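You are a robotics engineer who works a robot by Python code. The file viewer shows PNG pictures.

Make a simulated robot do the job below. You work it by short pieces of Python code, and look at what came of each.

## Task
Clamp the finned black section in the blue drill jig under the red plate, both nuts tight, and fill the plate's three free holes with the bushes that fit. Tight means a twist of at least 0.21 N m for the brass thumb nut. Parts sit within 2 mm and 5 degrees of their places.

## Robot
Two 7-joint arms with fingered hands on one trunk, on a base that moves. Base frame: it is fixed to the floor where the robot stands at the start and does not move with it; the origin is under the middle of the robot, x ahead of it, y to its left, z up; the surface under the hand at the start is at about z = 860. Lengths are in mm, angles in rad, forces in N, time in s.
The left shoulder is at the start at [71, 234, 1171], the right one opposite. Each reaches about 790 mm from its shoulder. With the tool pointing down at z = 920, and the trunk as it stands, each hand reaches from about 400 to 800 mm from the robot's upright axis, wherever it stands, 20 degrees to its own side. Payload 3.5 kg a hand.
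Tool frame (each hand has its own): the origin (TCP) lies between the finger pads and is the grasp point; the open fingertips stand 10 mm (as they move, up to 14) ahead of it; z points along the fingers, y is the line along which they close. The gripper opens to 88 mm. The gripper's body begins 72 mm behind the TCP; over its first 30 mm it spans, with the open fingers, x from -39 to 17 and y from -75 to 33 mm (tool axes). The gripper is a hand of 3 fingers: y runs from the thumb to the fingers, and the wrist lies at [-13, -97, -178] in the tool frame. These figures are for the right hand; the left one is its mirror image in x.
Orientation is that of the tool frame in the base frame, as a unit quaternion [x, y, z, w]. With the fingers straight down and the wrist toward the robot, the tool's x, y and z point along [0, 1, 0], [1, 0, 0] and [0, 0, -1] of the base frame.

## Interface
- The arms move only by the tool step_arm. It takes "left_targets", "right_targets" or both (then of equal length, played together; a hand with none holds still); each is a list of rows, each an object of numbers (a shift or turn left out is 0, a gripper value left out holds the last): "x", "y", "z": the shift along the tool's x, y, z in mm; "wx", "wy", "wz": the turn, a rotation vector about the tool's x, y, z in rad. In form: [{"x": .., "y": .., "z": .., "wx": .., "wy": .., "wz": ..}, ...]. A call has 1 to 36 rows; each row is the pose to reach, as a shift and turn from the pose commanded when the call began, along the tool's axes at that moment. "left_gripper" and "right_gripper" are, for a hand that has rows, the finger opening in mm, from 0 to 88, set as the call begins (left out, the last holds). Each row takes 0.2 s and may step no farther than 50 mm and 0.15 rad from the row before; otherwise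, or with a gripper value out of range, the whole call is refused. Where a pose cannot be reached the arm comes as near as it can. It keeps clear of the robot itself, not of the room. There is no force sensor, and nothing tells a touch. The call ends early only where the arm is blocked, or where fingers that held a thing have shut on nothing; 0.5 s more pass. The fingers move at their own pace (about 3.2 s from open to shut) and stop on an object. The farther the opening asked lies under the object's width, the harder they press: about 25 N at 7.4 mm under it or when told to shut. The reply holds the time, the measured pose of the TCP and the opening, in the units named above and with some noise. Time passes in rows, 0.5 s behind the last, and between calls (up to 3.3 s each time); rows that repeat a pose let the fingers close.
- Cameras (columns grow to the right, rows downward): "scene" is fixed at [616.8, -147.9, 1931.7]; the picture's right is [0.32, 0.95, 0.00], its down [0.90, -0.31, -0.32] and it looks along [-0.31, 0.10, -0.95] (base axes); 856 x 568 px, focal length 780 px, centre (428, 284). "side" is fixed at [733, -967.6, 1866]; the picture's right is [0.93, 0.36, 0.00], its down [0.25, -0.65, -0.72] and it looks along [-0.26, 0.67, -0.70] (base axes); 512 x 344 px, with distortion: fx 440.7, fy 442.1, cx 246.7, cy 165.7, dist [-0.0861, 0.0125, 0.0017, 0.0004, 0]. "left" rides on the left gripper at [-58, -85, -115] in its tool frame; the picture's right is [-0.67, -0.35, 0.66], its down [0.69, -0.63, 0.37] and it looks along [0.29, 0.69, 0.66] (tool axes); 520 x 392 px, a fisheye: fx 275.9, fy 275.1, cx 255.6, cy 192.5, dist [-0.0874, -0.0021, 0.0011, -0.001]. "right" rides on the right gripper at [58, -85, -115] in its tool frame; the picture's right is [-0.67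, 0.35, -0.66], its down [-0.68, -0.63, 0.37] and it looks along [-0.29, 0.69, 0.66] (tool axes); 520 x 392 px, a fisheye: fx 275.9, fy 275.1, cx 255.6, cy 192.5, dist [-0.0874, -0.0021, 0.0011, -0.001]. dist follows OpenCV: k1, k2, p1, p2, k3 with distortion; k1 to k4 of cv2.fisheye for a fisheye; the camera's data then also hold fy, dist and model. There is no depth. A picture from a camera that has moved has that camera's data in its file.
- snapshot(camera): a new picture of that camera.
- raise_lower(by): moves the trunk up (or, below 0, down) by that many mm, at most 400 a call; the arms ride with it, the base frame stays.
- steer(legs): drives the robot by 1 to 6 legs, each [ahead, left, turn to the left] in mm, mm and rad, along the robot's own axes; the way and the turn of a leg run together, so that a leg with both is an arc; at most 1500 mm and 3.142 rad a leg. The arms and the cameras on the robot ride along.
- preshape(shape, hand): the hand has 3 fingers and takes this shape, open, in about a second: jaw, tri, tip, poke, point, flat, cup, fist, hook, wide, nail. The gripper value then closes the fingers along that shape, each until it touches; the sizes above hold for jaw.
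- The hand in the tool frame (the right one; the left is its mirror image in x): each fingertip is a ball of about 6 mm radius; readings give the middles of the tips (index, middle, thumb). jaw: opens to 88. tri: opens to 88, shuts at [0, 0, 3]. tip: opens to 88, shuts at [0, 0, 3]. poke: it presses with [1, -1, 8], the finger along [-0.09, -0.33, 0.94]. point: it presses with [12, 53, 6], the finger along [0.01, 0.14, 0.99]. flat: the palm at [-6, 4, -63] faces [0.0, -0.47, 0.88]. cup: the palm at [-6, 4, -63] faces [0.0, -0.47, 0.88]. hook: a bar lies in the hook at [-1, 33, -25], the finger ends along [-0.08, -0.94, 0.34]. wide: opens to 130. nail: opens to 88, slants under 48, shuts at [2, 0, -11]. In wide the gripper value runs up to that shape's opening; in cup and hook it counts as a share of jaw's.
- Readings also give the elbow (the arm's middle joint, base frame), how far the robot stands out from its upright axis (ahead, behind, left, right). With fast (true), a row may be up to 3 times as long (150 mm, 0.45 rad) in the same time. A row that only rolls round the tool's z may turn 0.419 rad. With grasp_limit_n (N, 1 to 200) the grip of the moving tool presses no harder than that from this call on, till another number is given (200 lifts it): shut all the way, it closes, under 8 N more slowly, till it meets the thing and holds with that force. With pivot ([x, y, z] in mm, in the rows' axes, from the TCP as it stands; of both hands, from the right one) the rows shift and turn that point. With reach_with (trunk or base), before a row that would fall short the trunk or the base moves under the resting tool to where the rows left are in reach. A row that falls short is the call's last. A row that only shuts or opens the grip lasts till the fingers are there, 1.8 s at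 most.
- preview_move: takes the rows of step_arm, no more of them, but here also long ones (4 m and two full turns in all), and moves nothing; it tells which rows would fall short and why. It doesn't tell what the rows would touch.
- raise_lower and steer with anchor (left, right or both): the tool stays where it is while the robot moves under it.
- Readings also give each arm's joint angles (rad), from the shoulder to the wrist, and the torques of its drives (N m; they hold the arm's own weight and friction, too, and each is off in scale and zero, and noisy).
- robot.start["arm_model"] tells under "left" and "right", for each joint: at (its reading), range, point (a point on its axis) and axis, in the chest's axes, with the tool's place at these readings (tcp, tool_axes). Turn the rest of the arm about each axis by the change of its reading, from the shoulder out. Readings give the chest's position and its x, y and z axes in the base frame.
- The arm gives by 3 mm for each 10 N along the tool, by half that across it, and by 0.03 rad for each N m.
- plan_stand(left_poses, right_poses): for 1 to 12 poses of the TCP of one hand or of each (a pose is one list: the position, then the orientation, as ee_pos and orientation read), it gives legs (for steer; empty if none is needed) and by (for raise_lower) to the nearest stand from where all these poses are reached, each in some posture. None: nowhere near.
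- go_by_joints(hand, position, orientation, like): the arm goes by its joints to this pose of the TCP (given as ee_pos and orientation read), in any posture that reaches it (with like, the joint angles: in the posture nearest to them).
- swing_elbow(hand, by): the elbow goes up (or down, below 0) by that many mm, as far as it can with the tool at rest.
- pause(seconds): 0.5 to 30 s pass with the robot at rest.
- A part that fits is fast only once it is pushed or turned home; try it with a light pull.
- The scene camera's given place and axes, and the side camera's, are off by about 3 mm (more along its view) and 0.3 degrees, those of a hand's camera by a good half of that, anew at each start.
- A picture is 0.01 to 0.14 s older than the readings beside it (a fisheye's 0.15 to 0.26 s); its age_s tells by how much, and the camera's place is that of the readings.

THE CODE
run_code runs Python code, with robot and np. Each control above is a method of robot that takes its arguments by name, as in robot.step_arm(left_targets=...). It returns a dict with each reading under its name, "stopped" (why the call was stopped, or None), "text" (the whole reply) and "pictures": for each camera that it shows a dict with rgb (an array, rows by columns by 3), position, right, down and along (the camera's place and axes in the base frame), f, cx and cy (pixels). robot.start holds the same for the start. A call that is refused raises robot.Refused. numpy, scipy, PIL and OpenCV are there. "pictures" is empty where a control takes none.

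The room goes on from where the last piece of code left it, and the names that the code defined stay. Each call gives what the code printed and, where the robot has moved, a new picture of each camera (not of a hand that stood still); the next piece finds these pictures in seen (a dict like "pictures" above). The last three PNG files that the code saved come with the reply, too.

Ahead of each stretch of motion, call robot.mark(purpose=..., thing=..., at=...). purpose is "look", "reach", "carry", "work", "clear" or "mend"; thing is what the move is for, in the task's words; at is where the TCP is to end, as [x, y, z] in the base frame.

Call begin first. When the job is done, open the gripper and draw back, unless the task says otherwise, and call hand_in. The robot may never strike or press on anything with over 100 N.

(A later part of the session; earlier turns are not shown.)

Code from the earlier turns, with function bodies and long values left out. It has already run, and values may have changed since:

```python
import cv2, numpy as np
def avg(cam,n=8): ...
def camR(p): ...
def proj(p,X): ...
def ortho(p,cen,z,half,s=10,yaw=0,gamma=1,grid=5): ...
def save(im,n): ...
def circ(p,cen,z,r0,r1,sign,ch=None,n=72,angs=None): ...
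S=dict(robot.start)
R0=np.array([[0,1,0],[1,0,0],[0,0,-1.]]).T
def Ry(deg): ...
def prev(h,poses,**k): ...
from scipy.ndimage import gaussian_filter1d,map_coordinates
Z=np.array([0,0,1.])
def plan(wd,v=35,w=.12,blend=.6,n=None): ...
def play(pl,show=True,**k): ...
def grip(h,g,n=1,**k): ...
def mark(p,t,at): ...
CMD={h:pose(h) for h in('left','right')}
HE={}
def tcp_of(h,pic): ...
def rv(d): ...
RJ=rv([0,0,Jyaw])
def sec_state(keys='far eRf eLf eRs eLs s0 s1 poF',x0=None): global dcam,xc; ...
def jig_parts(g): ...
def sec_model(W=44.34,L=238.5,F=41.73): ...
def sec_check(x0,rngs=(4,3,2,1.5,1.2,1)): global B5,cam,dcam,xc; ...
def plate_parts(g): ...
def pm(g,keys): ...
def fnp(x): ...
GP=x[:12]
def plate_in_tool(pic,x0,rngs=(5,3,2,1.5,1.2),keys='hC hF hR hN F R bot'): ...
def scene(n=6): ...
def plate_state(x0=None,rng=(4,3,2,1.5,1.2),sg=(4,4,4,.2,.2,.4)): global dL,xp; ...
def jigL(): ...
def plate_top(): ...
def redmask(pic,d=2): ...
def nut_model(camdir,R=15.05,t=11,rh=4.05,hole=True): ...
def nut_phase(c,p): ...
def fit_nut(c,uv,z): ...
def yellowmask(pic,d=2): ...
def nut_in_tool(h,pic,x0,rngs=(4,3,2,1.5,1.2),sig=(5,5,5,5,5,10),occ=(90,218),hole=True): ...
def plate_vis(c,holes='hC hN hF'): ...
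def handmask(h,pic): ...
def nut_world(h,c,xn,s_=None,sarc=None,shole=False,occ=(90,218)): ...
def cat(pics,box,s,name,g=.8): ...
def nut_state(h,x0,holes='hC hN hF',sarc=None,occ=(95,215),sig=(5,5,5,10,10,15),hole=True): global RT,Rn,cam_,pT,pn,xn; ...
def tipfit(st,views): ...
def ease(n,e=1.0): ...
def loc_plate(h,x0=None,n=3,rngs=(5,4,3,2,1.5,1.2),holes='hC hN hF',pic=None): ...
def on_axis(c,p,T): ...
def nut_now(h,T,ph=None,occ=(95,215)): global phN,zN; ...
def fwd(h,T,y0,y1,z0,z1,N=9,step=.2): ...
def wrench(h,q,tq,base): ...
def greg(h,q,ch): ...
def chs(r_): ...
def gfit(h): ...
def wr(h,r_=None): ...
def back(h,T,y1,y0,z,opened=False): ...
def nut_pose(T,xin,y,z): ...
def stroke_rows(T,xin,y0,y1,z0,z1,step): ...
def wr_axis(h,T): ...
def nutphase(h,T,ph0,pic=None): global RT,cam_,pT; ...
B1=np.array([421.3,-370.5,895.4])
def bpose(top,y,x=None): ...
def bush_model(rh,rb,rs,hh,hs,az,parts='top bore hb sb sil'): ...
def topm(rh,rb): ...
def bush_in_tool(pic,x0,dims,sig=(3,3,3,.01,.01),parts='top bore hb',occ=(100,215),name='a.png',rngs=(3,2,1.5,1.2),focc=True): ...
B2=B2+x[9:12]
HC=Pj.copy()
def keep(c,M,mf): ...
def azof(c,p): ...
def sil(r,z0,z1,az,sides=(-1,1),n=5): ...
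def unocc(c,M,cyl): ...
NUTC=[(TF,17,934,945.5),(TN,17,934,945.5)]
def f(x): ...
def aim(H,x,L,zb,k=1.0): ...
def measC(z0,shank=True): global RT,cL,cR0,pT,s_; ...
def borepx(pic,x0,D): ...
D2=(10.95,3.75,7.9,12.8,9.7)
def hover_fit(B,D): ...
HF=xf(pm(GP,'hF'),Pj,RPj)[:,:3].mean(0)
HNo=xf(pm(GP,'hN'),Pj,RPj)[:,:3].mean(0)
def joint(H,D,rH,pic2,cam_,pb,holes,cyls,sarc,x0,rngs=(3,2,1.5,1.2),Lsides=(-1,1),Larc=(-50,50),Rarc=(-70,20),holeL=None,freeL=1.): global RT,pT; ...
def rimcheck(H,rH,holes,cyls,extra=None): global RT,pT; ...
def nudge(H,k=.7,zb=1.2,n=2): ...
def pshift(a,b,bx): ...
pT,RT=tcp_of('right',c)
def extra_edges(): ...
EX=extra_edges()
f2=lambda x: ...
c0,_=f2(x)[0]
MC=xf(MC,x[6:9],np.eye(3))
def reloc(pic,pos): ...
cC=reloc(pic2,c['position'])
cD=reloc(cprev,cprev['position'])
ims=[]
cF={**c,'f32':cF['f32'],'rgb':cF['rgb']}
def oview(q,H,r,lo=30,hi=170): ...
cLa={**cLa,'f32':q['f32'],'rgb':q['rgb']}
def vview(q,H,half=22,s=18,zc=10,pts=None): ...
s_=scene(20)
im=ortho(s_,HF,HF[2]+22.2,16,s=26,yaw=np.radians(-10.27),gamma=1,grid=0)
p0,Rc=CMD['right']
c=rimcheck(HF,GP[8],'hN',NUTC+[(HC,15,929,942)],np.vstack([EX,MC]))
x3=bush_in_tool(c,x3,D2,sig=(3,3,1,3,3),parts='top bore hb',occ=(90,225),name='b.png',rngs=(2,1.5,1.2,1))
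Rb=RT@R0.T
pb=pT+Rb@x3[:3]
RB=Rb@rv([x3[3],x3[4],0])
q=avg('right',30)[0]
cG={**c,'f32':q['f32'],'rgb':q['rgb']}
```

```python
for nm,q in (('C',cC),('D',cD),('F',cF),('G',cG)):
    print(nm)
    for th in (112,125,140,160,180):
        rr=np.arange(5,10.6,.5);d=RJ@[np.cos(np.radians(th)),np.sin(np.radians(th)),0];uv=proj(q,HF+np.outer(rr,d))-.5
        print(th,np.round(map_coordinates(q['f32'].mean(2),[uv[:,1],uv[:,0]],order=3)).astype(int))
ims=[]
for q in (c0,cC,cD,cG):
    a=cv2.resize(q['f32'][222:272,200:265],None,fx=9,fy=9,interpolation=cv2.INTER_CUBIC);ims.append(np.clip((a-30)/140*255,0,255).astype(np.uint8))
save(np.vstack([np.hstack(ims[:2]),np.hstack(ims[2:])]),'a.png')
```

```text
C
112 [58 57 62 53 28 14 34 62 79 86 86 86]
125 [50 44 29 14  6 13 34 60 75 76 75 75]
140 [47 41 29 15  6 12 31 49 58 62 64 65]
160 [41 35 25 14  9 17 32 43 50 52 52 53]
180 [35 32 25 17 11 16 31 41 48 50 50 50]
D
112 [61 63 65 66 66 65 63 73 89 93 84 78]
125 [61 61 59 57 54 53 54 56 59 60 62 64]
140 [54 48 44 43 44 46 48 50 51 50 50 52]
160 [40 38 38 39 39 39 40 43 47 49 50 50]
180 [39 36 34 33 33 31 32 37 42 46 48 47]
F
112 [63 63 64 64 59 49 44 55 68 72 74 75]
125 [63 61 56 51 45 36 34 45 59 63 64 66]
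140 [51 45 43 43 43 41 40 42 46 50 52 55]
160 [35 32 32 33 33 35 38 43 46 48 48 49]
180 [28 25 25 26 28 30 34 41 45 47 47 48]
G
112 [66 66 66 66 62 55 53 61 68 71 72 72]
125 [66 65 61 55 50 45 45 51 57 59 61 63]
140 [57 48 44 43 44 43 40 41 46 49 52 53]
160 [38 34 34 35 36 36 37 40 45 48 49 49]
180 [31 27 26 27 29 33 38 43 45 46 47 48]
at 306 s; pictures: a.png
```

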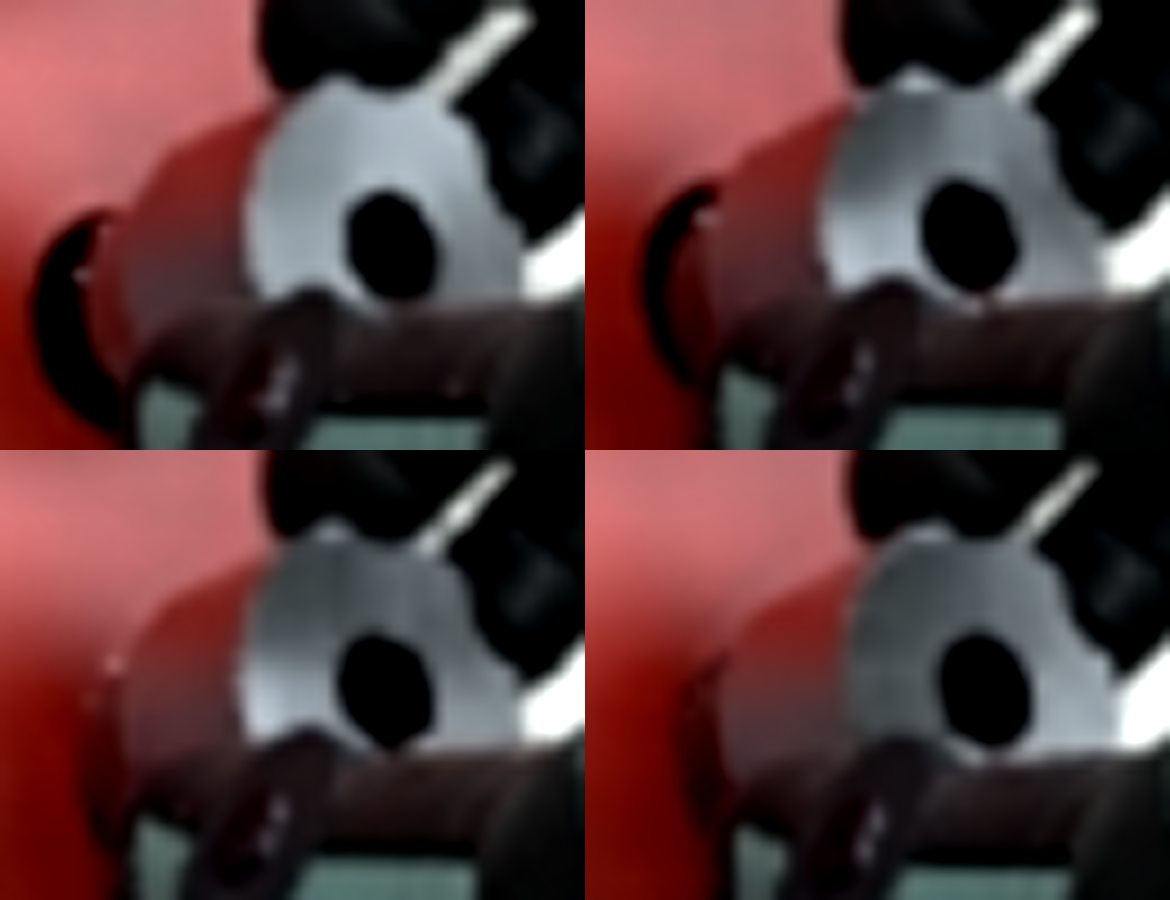

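```python
p0,Rc=CMD['right']
play({'right':[(p0+RJ@np.array(d),Rc) for d in ((0,.2,1.8),(.3,1.0,1.8),(.9,1.0,1.7),(0,1.3,1.6),(-1.0,.9,1.5),(-1.3,.3,1.3),(-.7,-.2,.8),(-.3,-.3,0),(-.3,-.3,-.4),(-.3,-.3,-.4))]})
def state2(H,rH,D,holes,cyls,extra):
    global c,x3,pb
    c=rimcheck(H,rH,holes,cyls,extra)
    print(wr('right')[0],S['right_fingertips'])
    x3=bush_in_tool(c,x3,D,sig=(3,3,1,3,3),parts='top bore hb',occ=(90,225),name='b.png',rngs=(3,2,1.5,1.2,1))
    Rb=RT@R0.T;pb=pT+Rb@x3[:3];RB=Rb@rv([x3[3],x3[4],0]);print('top',RJ.T@(pb-H),'bottom',RJ.T@(pb-22.5*RB[:,2]-H))
    save(oview(c,H,rH,10,150),'a.png')
state2(HF,GP[8],D2,'hN',NUTC+[(HC,15,929,942)],np.vstack([EX,MC]))
```

```text
t 308.0 right [384.4 -55.  947.2] err [-2.23  0.47  2.13] rot err deg [ 0.12 -0.13 -0.02] open 13.2 q [1.051, 0.841, -1.321, 2.187, 0.962, -1.367, 1.463] tq [6.83, 3.86, 3.11, 1.79, 0.47, 0.15, 0.01]
n 134 med res 0.1 x [ 0.47 -0.42  2.07  0.04 -0.03  0.22] sd [0.28 0.34 0.28 0.1  0.13 0.08]
tcp vs cmd [0.53 0.05 2.11] bottom [ 0.66  0.44 -2.65]
[ 1.64 -0.68  5.95  0.02 -0.   -0.01] [[5.2, 10.5, 3.2], [-8.8, 11.9, 4.2], [-0.2, -15.5, 2.6]]
n 42 med res 0.1 x [-1.37 -3.32  2.6   0.23  4.24] sd [0.43 0.28 0.58 0.48 0.88]
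top [ 1.11  0.6  21.3 ] bottom [ 0.18 -0.96 -1.12]
at 308 s; pictures: scene, side, c.png, b.png, a.png
```

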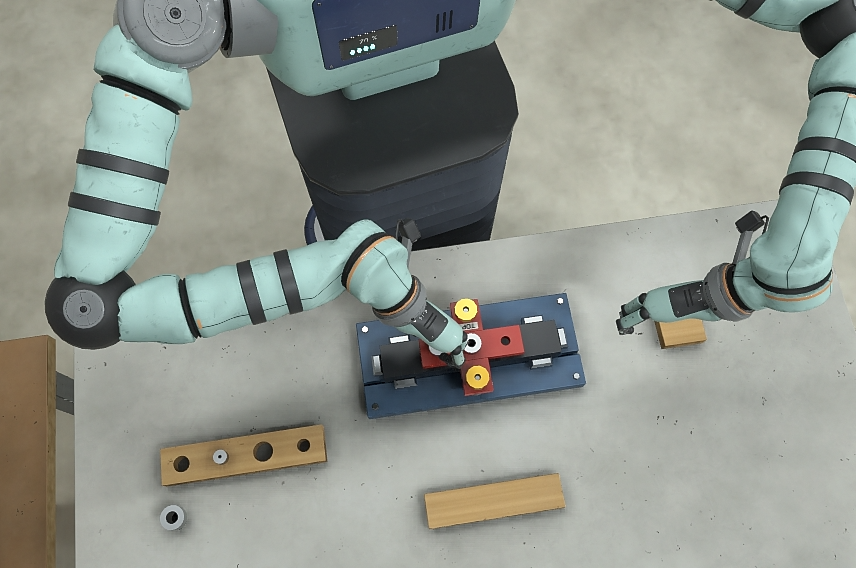

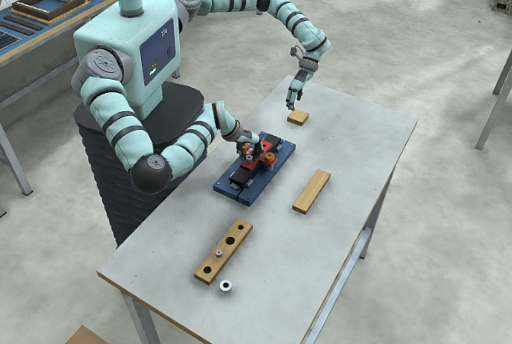

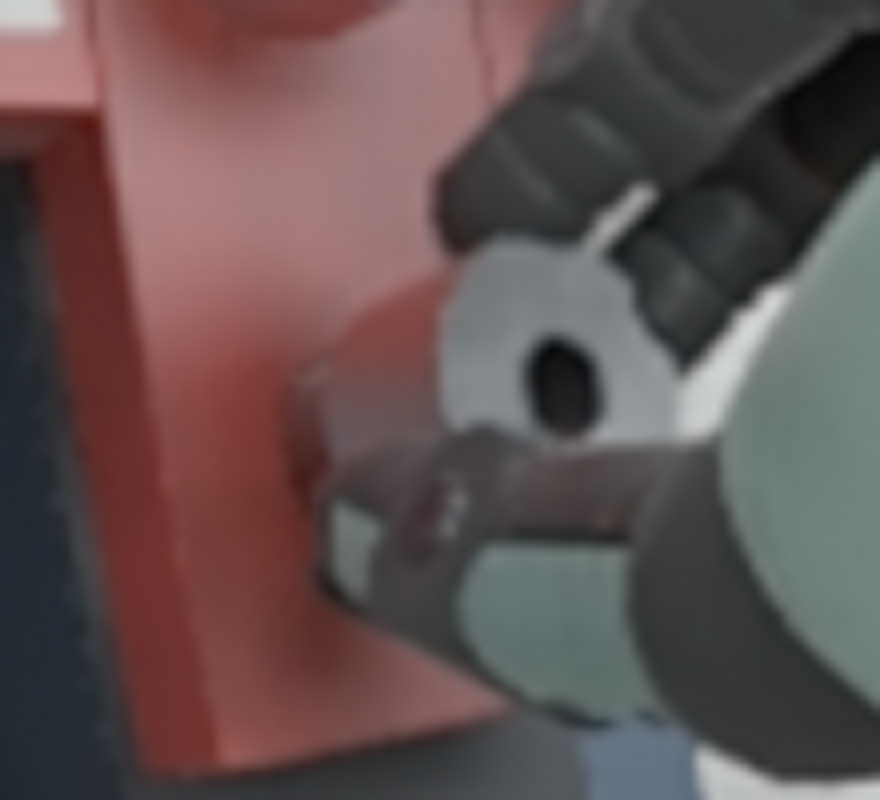

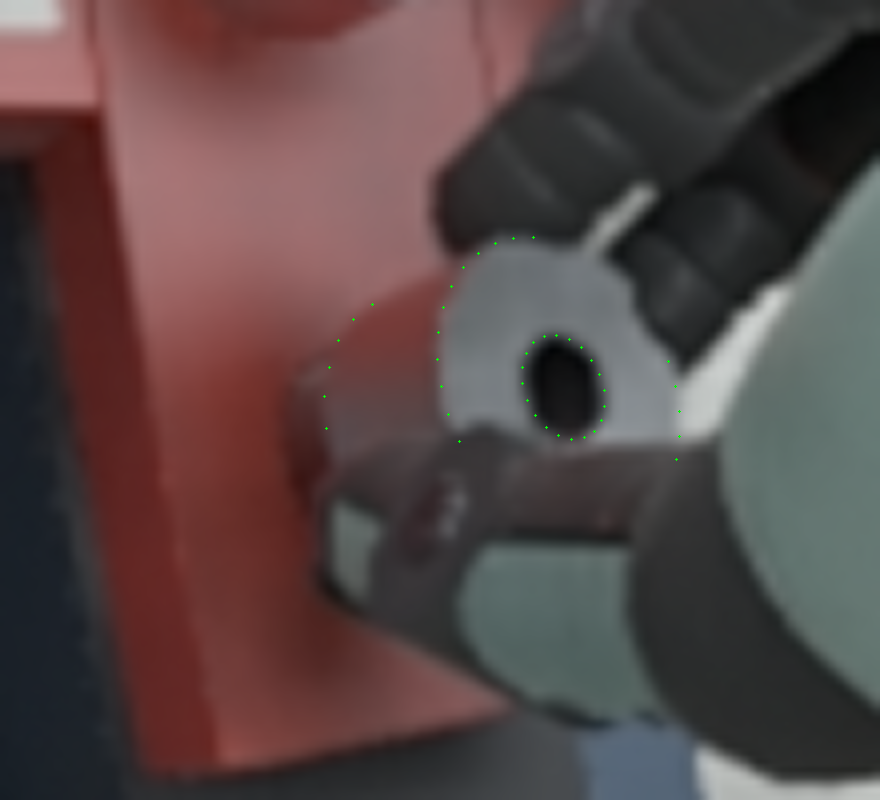

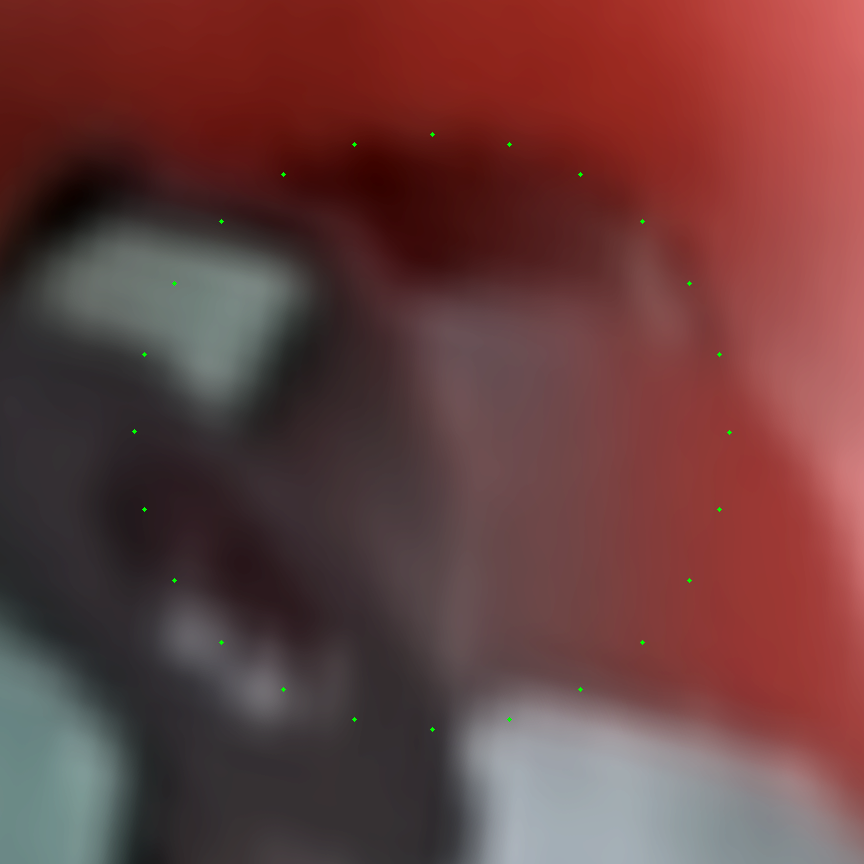

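```python
p0,Rc=CMD['right']
play({'right':[(p0+RJ@np.array(d),Rc) for d in ((.3,0,2.7),(1.1,.1,3.0),(1.4,.1,2.2),(1.4,.1,.6),(1.2,0,-.3),(1.2,0,-.3))]})
state2(HF,GP[8],D2,'hN',NUTC+[(HC,15,929,942)],np.vstack([EX,MC]))
```

```text
t 309.3 right [386.6 -54.9 947.3] err [-1.21  0.78  2.53] rot err deg [ 0.28 -0.08 -0.02] open 13.4 q [1.049, 0.841, -1.319, 2.183, 0.962, -1.365, 1.459] tq [7.57, 5.16, 3.69, 1.16, 0.1, -0.43, -0.01]
n 134 med res 0.1 x [-0.17 -0.48  2.47  0.12  0.03  0.14] sd [0.28 0.4  0.28 0.13 0.13 0.09]
tcp vs cmd [-0.23  0.01  2.41] bottom [ 1.06  0.25 -2.65]
[0.43 2.15 3.91 0.03 0.02 0.07] [[5.2, 10.5, 3.2], [-8.7, 11.0, 3.4], [2.1, -16.0, 1.7]]
n 43 med res 0.1 x [-1.54 -2.73  2.55 -0.61  4.54] sd [0.38 0.24 0.53 0.47 0.77]
top [ 1.04  0.71 21.25] bottom [ 0.21 -1.17 -1.16]
at 309 s; pictures: scene, side, c.png, b.png, a.png
```

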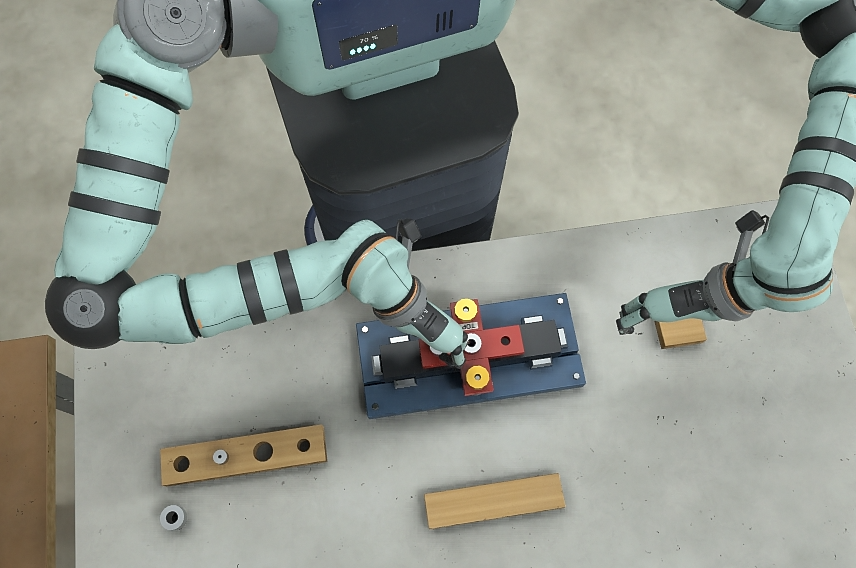

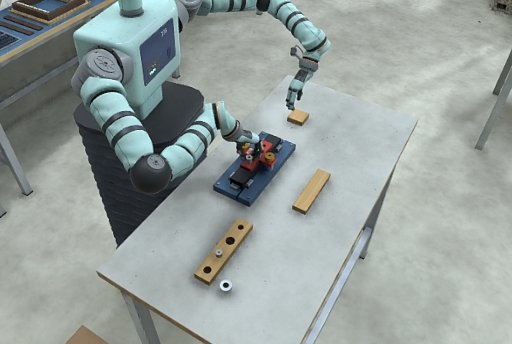

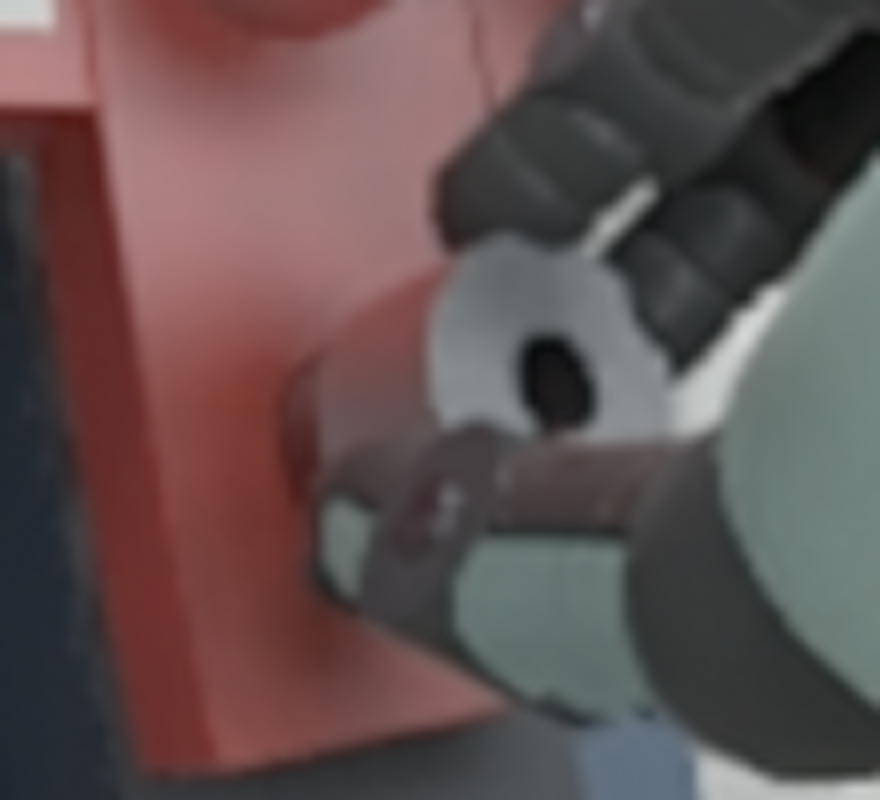

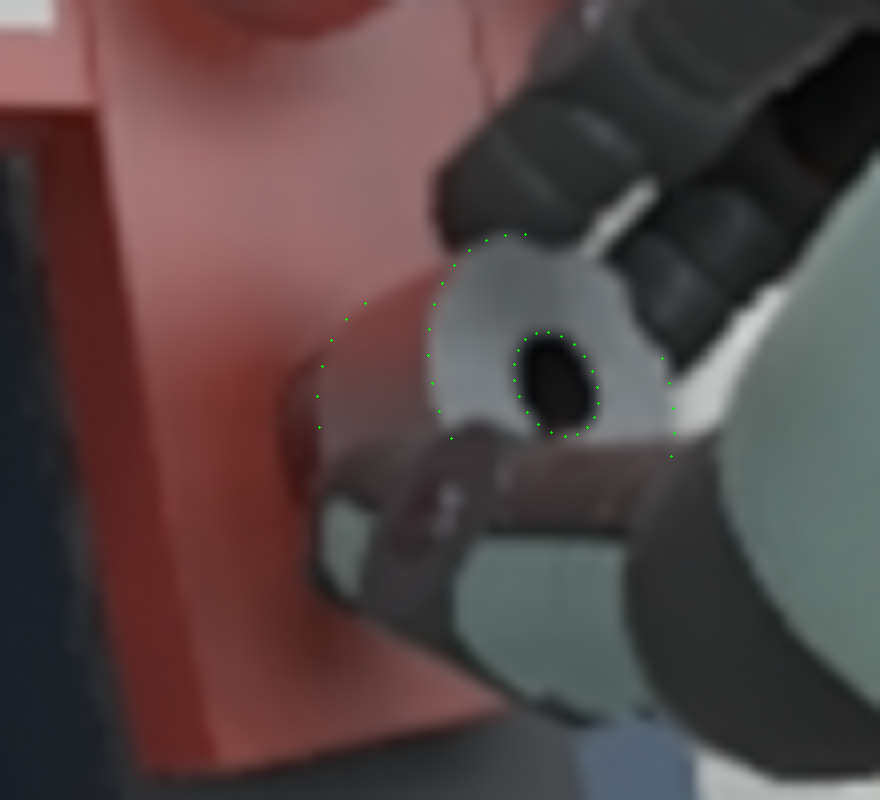

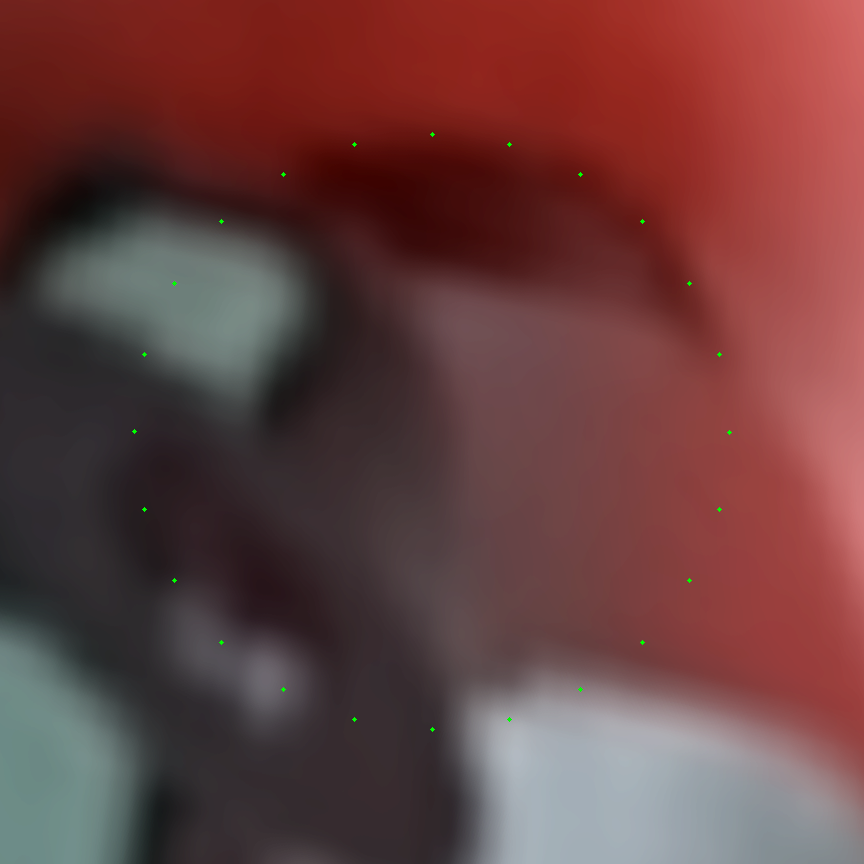

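```python
p0,Rc=CMD['right']
play({'right':[(p0+RJ@np.array(d),Rc) for d in ((0,.1,3.0),(-.1,.8,3.4),(-.2,1.4,3.4),(-.2,1.4,3.1),(-.2,1.4,1.6),(-.2,1.2,0.2),(-.4,.9,-.3),(-.4,.9,-.3))]})
state2(HF,GP[8],D2,'hN',NUTC+[(HC,15,929,942)],np.vstack([EX,MC]))
```

```text
t 311.0 right [387.3 -54.4 944.4] err [-0.27  0.33 -0.07] rot err deg [ 0.28 -0.08 -0.02] open 13.3 q [1.045, 0.836, -1.321, 2.178, 0.956, -1.365, 1.459] tq [8.46, 4.12, 5.55, 2.0, -0.31, 0.12, 0.04]
n 135 med res 0.1 x [ 0.3  -0.56  0.56  0.18 -0.05  0.22] sd [0.29 0.35 0.27 0.12 0.13 0.07]
tcp vs cmd [0.41 0.17 0.65] bottom [ 1.3   1.45 -4.72]
[-0.64 -1.31  1.02  0.01  0.01 -0.02] [[5.2, 10.5, 3.2], [-8.7, 11.0, 3.4], [2.1, -16.0, 1.7]]
n 41 med res 0.09 x [-1.64 -2.8   2.22 -1.59  4.75] sd [0.4  0.25 0.55 0.48 0.89]
top [ 1.22  1.76 18.85] bottom [ 0.64 -0.43 -3.53]
at 311 s; pictures: scene, side, c.png, b.png, a.png
```

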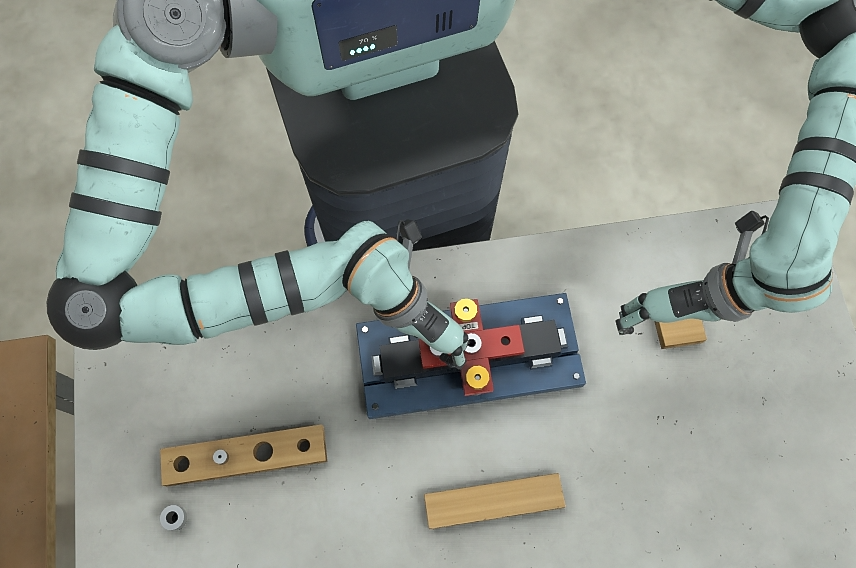

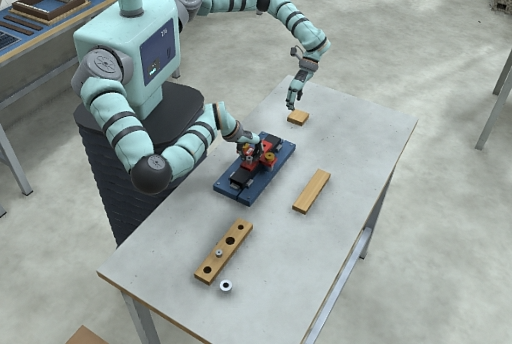

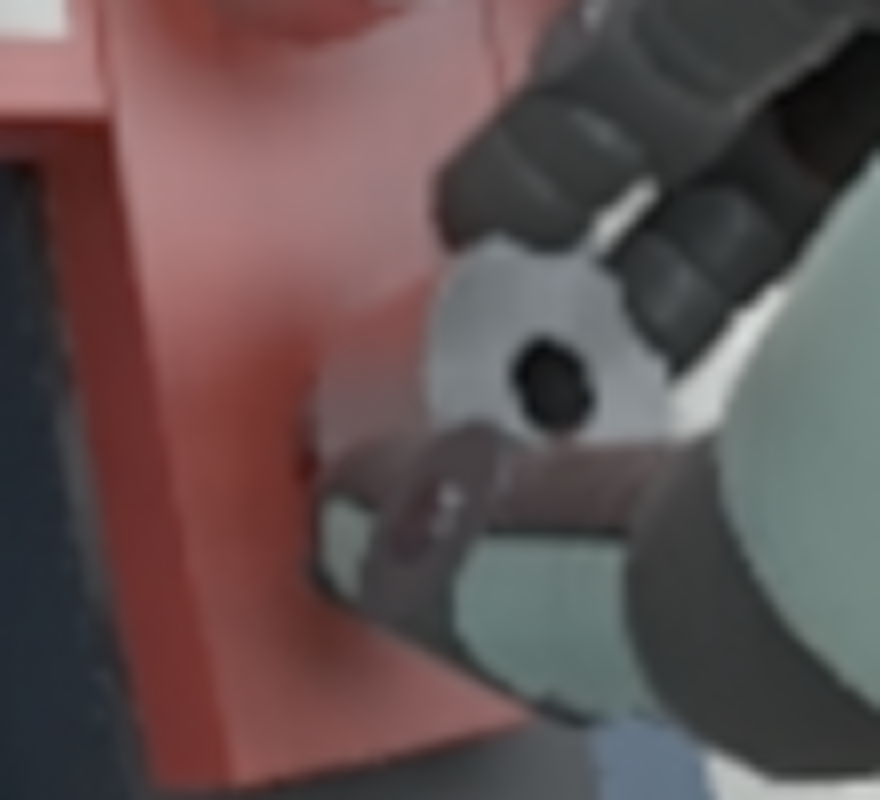

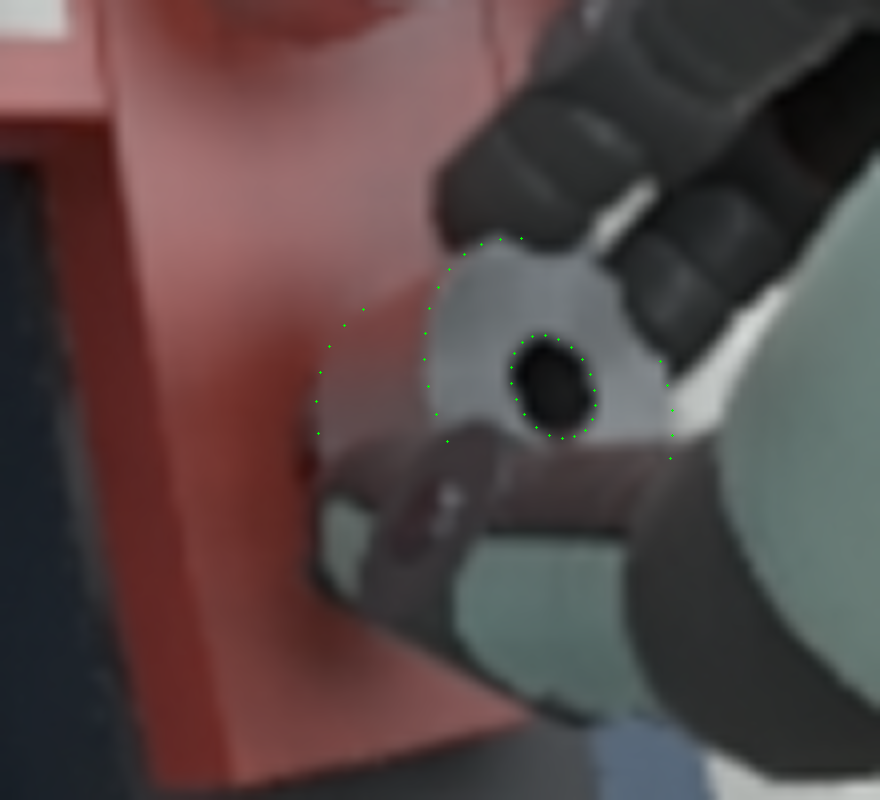

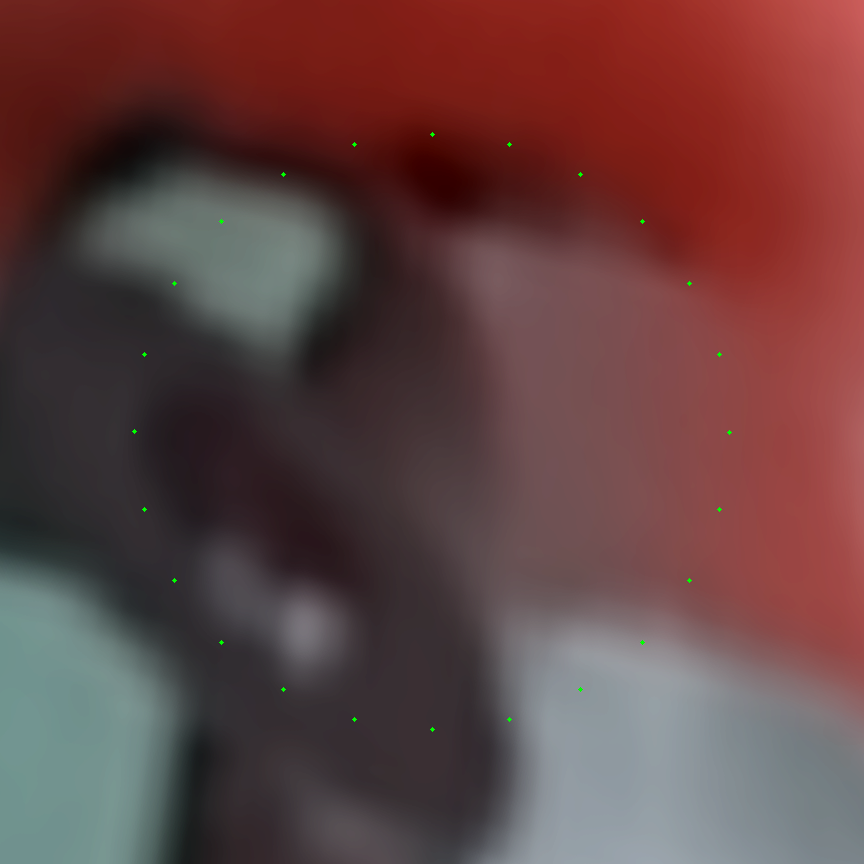

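```python
p0,Rc=CMD['right']
play({'right':[(p0+RJ@np.array(d),Rc) for d in ((-.4,-.6,-.8),(-.8,-1.2,-2.4),(-1.0,-1.5,-4.6),(-1.0,-1.6,-6.4),(-1.0,-1.6,-6.8),(-1.0,-1.6,-6.8))]})
state2(HF,GP[8],D2,'hN',NUTC+[(HC,15,929,942)],np.vstack([EX,MC]))
```

```text
t 312.3 right [385.7 -55.8 938. ] err [-0.6   0.32  0.33] rot err deg [ 0.28 -0.08 -0.02] open 13.3 q [1.03, 0.834, -1.326, 2.173, 0.935, -1.354, 1.456] tq [7.61, 4.84, 4.66, 2.13, -0.08, 0.15, 0.02]
n 134 med res 0.1 x [ 0.62 -0.07  0.95  0.16  0.02  0.05] sd [0.25 0.32 0.27 0.11 0.12 0.07]
tcp vs cmd [0.59 0.33 0.92] bottom [  0.44   0.04 -11.25]
[ 0.15 -0.92  2.49 -0.01  0.01 -0.04] [[5.2, 10.5, 3.2], [-8.7, 11.0, 3.4], [2.1, -16.0, 1.7]]
n 40 med res 0.12 x [-1.82 -2.91  2.55 -0.17  2.06] sd [0.45 0.28 0.62 0.82 1.28]
top [ 0.31  0.15 12.65] bottom [ 0.07 -0.89 -9.82]
at 312 s; pictures: scene, right, side, c.png, b.png, a.png
```

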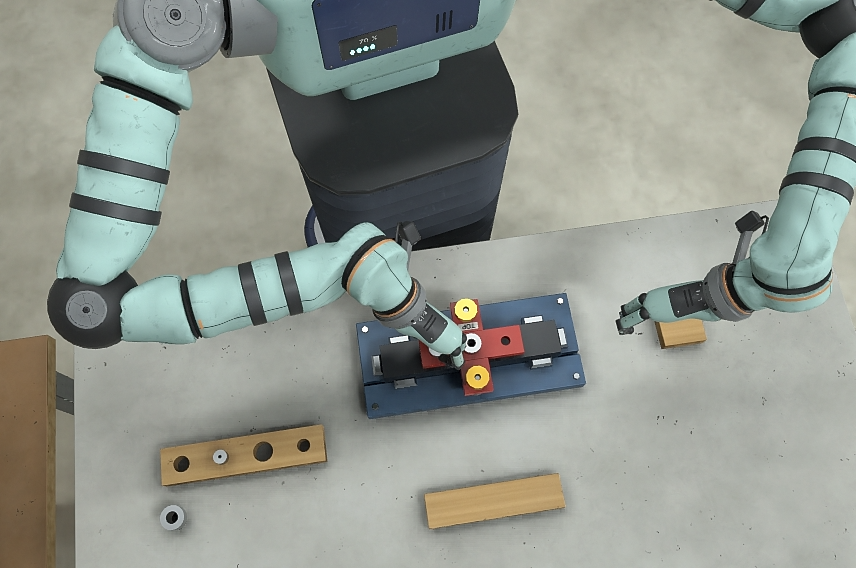

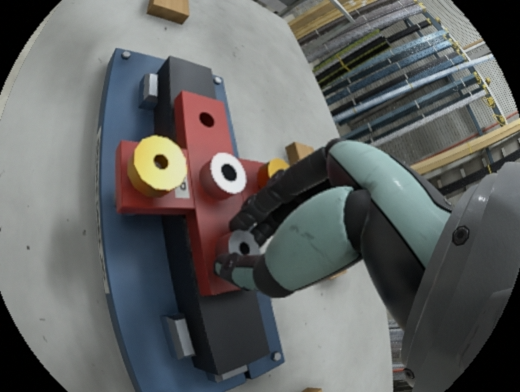

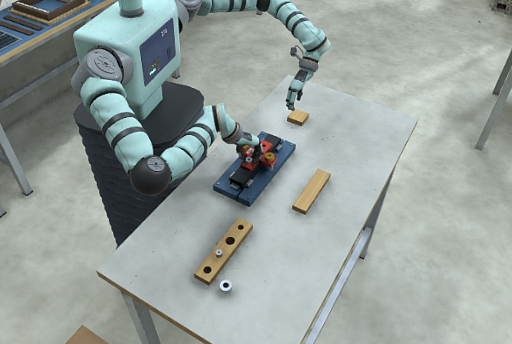

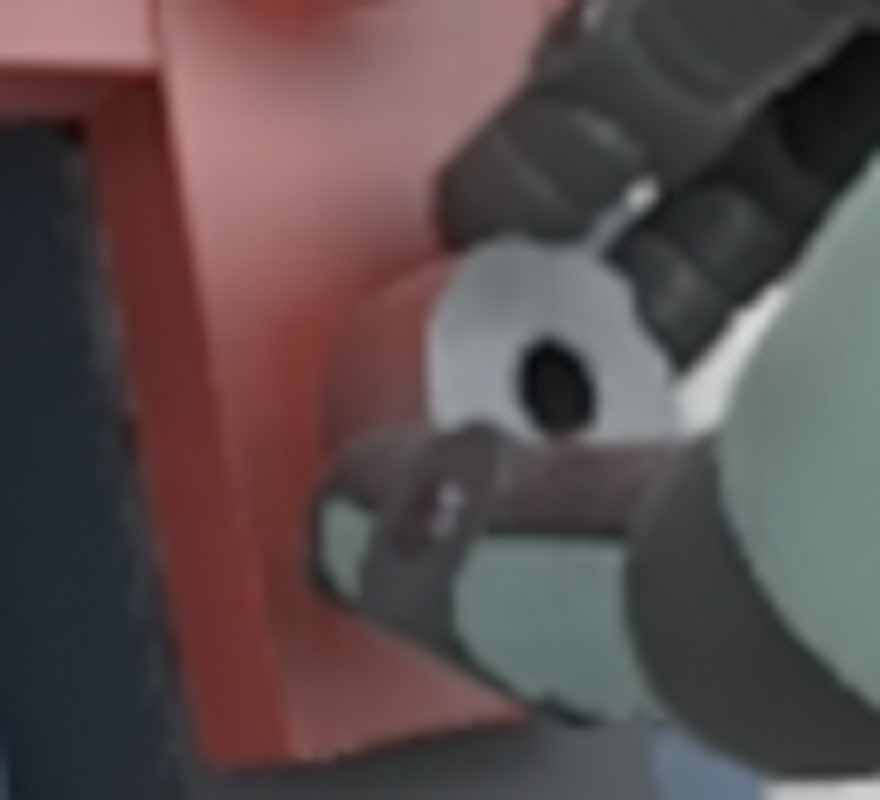

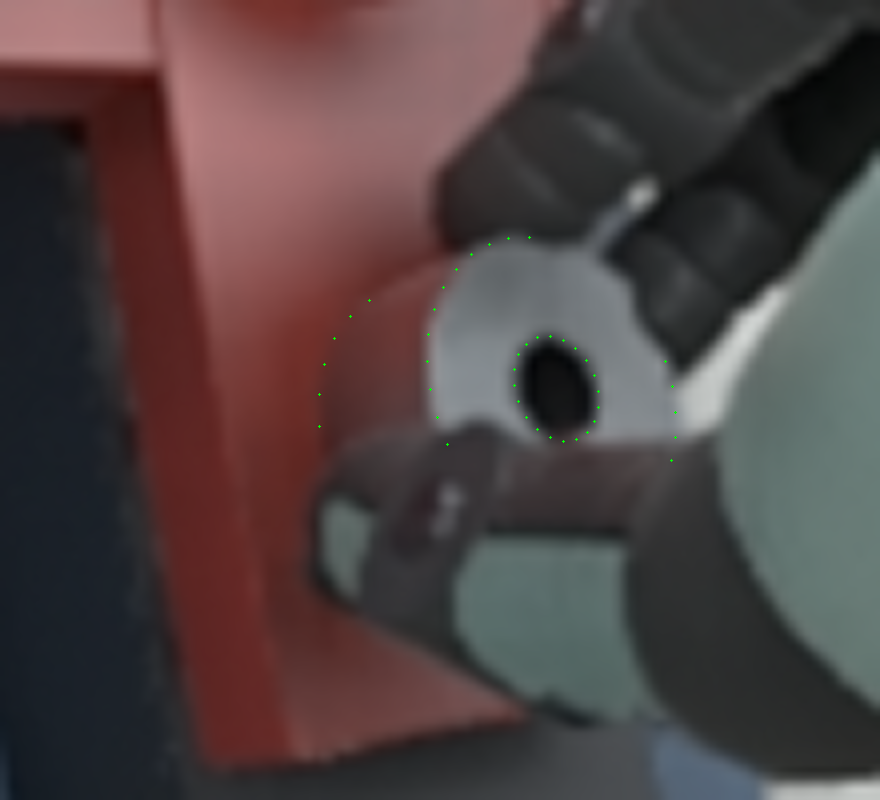

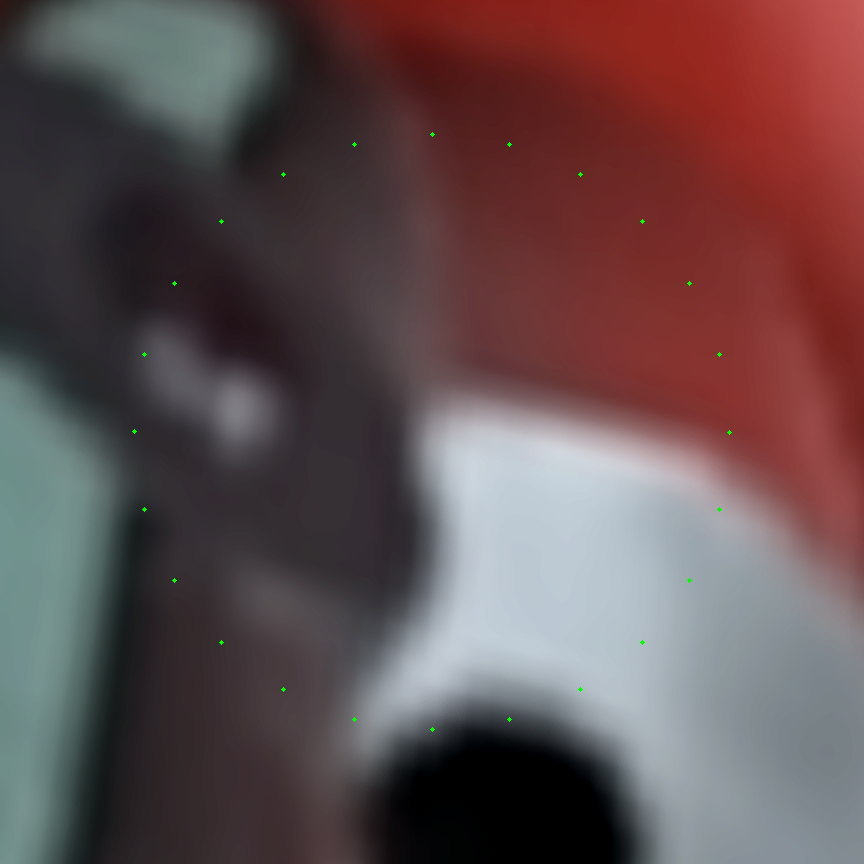

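```python
s_=scene(12);r1=circ(s_,B1,895.6,7,11,-1,ch=(-.5,0,1));r2=circ(s_,B1,895.6,.8,4,1);print(r1,r2)
B1=np.array([*(.5*(r1[0]+r2[0])),895.6]);print(B1)
p0,Rc=CMD['right']
mark('clear','middle-sized bush',p0)
grip('right',30,1)
q=avg('right',8)[0];c=dict(q);c['position']=CMD['right'][0]+camR(q)@HE['right'][1].T@HE['right'][0];c=reloc(c,c['position']);pT,RT=tcp_of('right',c)
xs=bush_in_tool(c,x3,D2,sig=(3,3,3,.5,.5),parts='top bore',focc=False,name='b.png');print('bush top rel hole',RJ.T@(pT+RT@R0.T@xs[:3]-HF))
CMD['right']=(pT.copy(),Rc);p0=pT.copy()
Y1=55
mark('reach','small bush in the rack',bpose(B1,Y1)[0])
pa,Ra=bpose(B1+17*Z,Y1)
pl=plan({'right':[(p0+22*Z,Ry(35),11),(np.array([398,-160,956.]),Ry(42),38),(pa+10*Z,Ra,38),(pa,Ra,12)]},35,.12,.6);pl['right']+=[pl['right'][-1]]*2
t=prev('right',pl['right'])['text'];print(t[:200])
D1=(8.95,2.1,5.95,12.8,9.7)
if t.startswith('every'):
    play(pl)
    pT=hover_fit(B1,D1)
```

```text
(array([ 421.39, -370.84]), np.float64(18.01), 0.15) (array([ 421.19, -371.03]), np.float64(4.1), 0.11)
[ 421.29 -370.93  895.6 ]
t 313.7 right [385.2 -56.6 937.3] err [-1.1  -0.48 -0.37] rot err deg [ 0.08  0.03 -0.03] open 29.6 q [1.028, 0.834, -1.326, 2.175, 0.934, -1.354, 1.456] tq [8.56, 4.83, 5.39, 1.95, -0.25, 0.02, 0.04]
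[[4.5, 20.7, 2.5], [-9.0, 20.7, 2.9], [-0.5, -21.3, 3.3]]
n 147 med res 0.1 x [ 0.04 -1.27 -0.11  0.4   0.01  0.25] sd [0.26 0.26 0.3  0.09 0.11 0.07]
n 47 med res 0.11 x [-1.06 -3.42  2.95  0.06  0.23] sd [0.56 0.38 0.75 0.53 0.78]
bush top rel hole [ 0.73 -0.12 12.  ]
every row is in reach
right fingertips at the last pose, as now bent (base frame): [[426.0, -348.0, 908.0], [437.0, -356.0, 908.0], [405.0, -386.0, 908.0]]
t 317.7 right [ 417.4 -368.7  911.6] err [-2.47  0.26  0.7 ] rot err deg [-0.14 -0.07 -0.28] open 29.8 q [0.799, 1.506, -1.281, 1.716, 2.327, -0.607, -0.888] tq [6.78, 11.17, 5.36, 0.22, 0.18, 0.17, 0.04]
z 912.1765195689595 910.9 911.6
n 48 med res 0.09 x [  1.26  -5.01 -16.66  -0.     0.  ] sd [0.51 0.35 0.77 0.01 0.01]
n 55 med res 0.09 x [  1.03  -4.85 -16.31   0.     0.  ] sd [0.32 0.22 0.5  0.01 0.01]
tcp vs cmd [-3.17  0.04  1.  ]
at 318 s; pictures: scene, right, side, b.png, a.png, c.png
```

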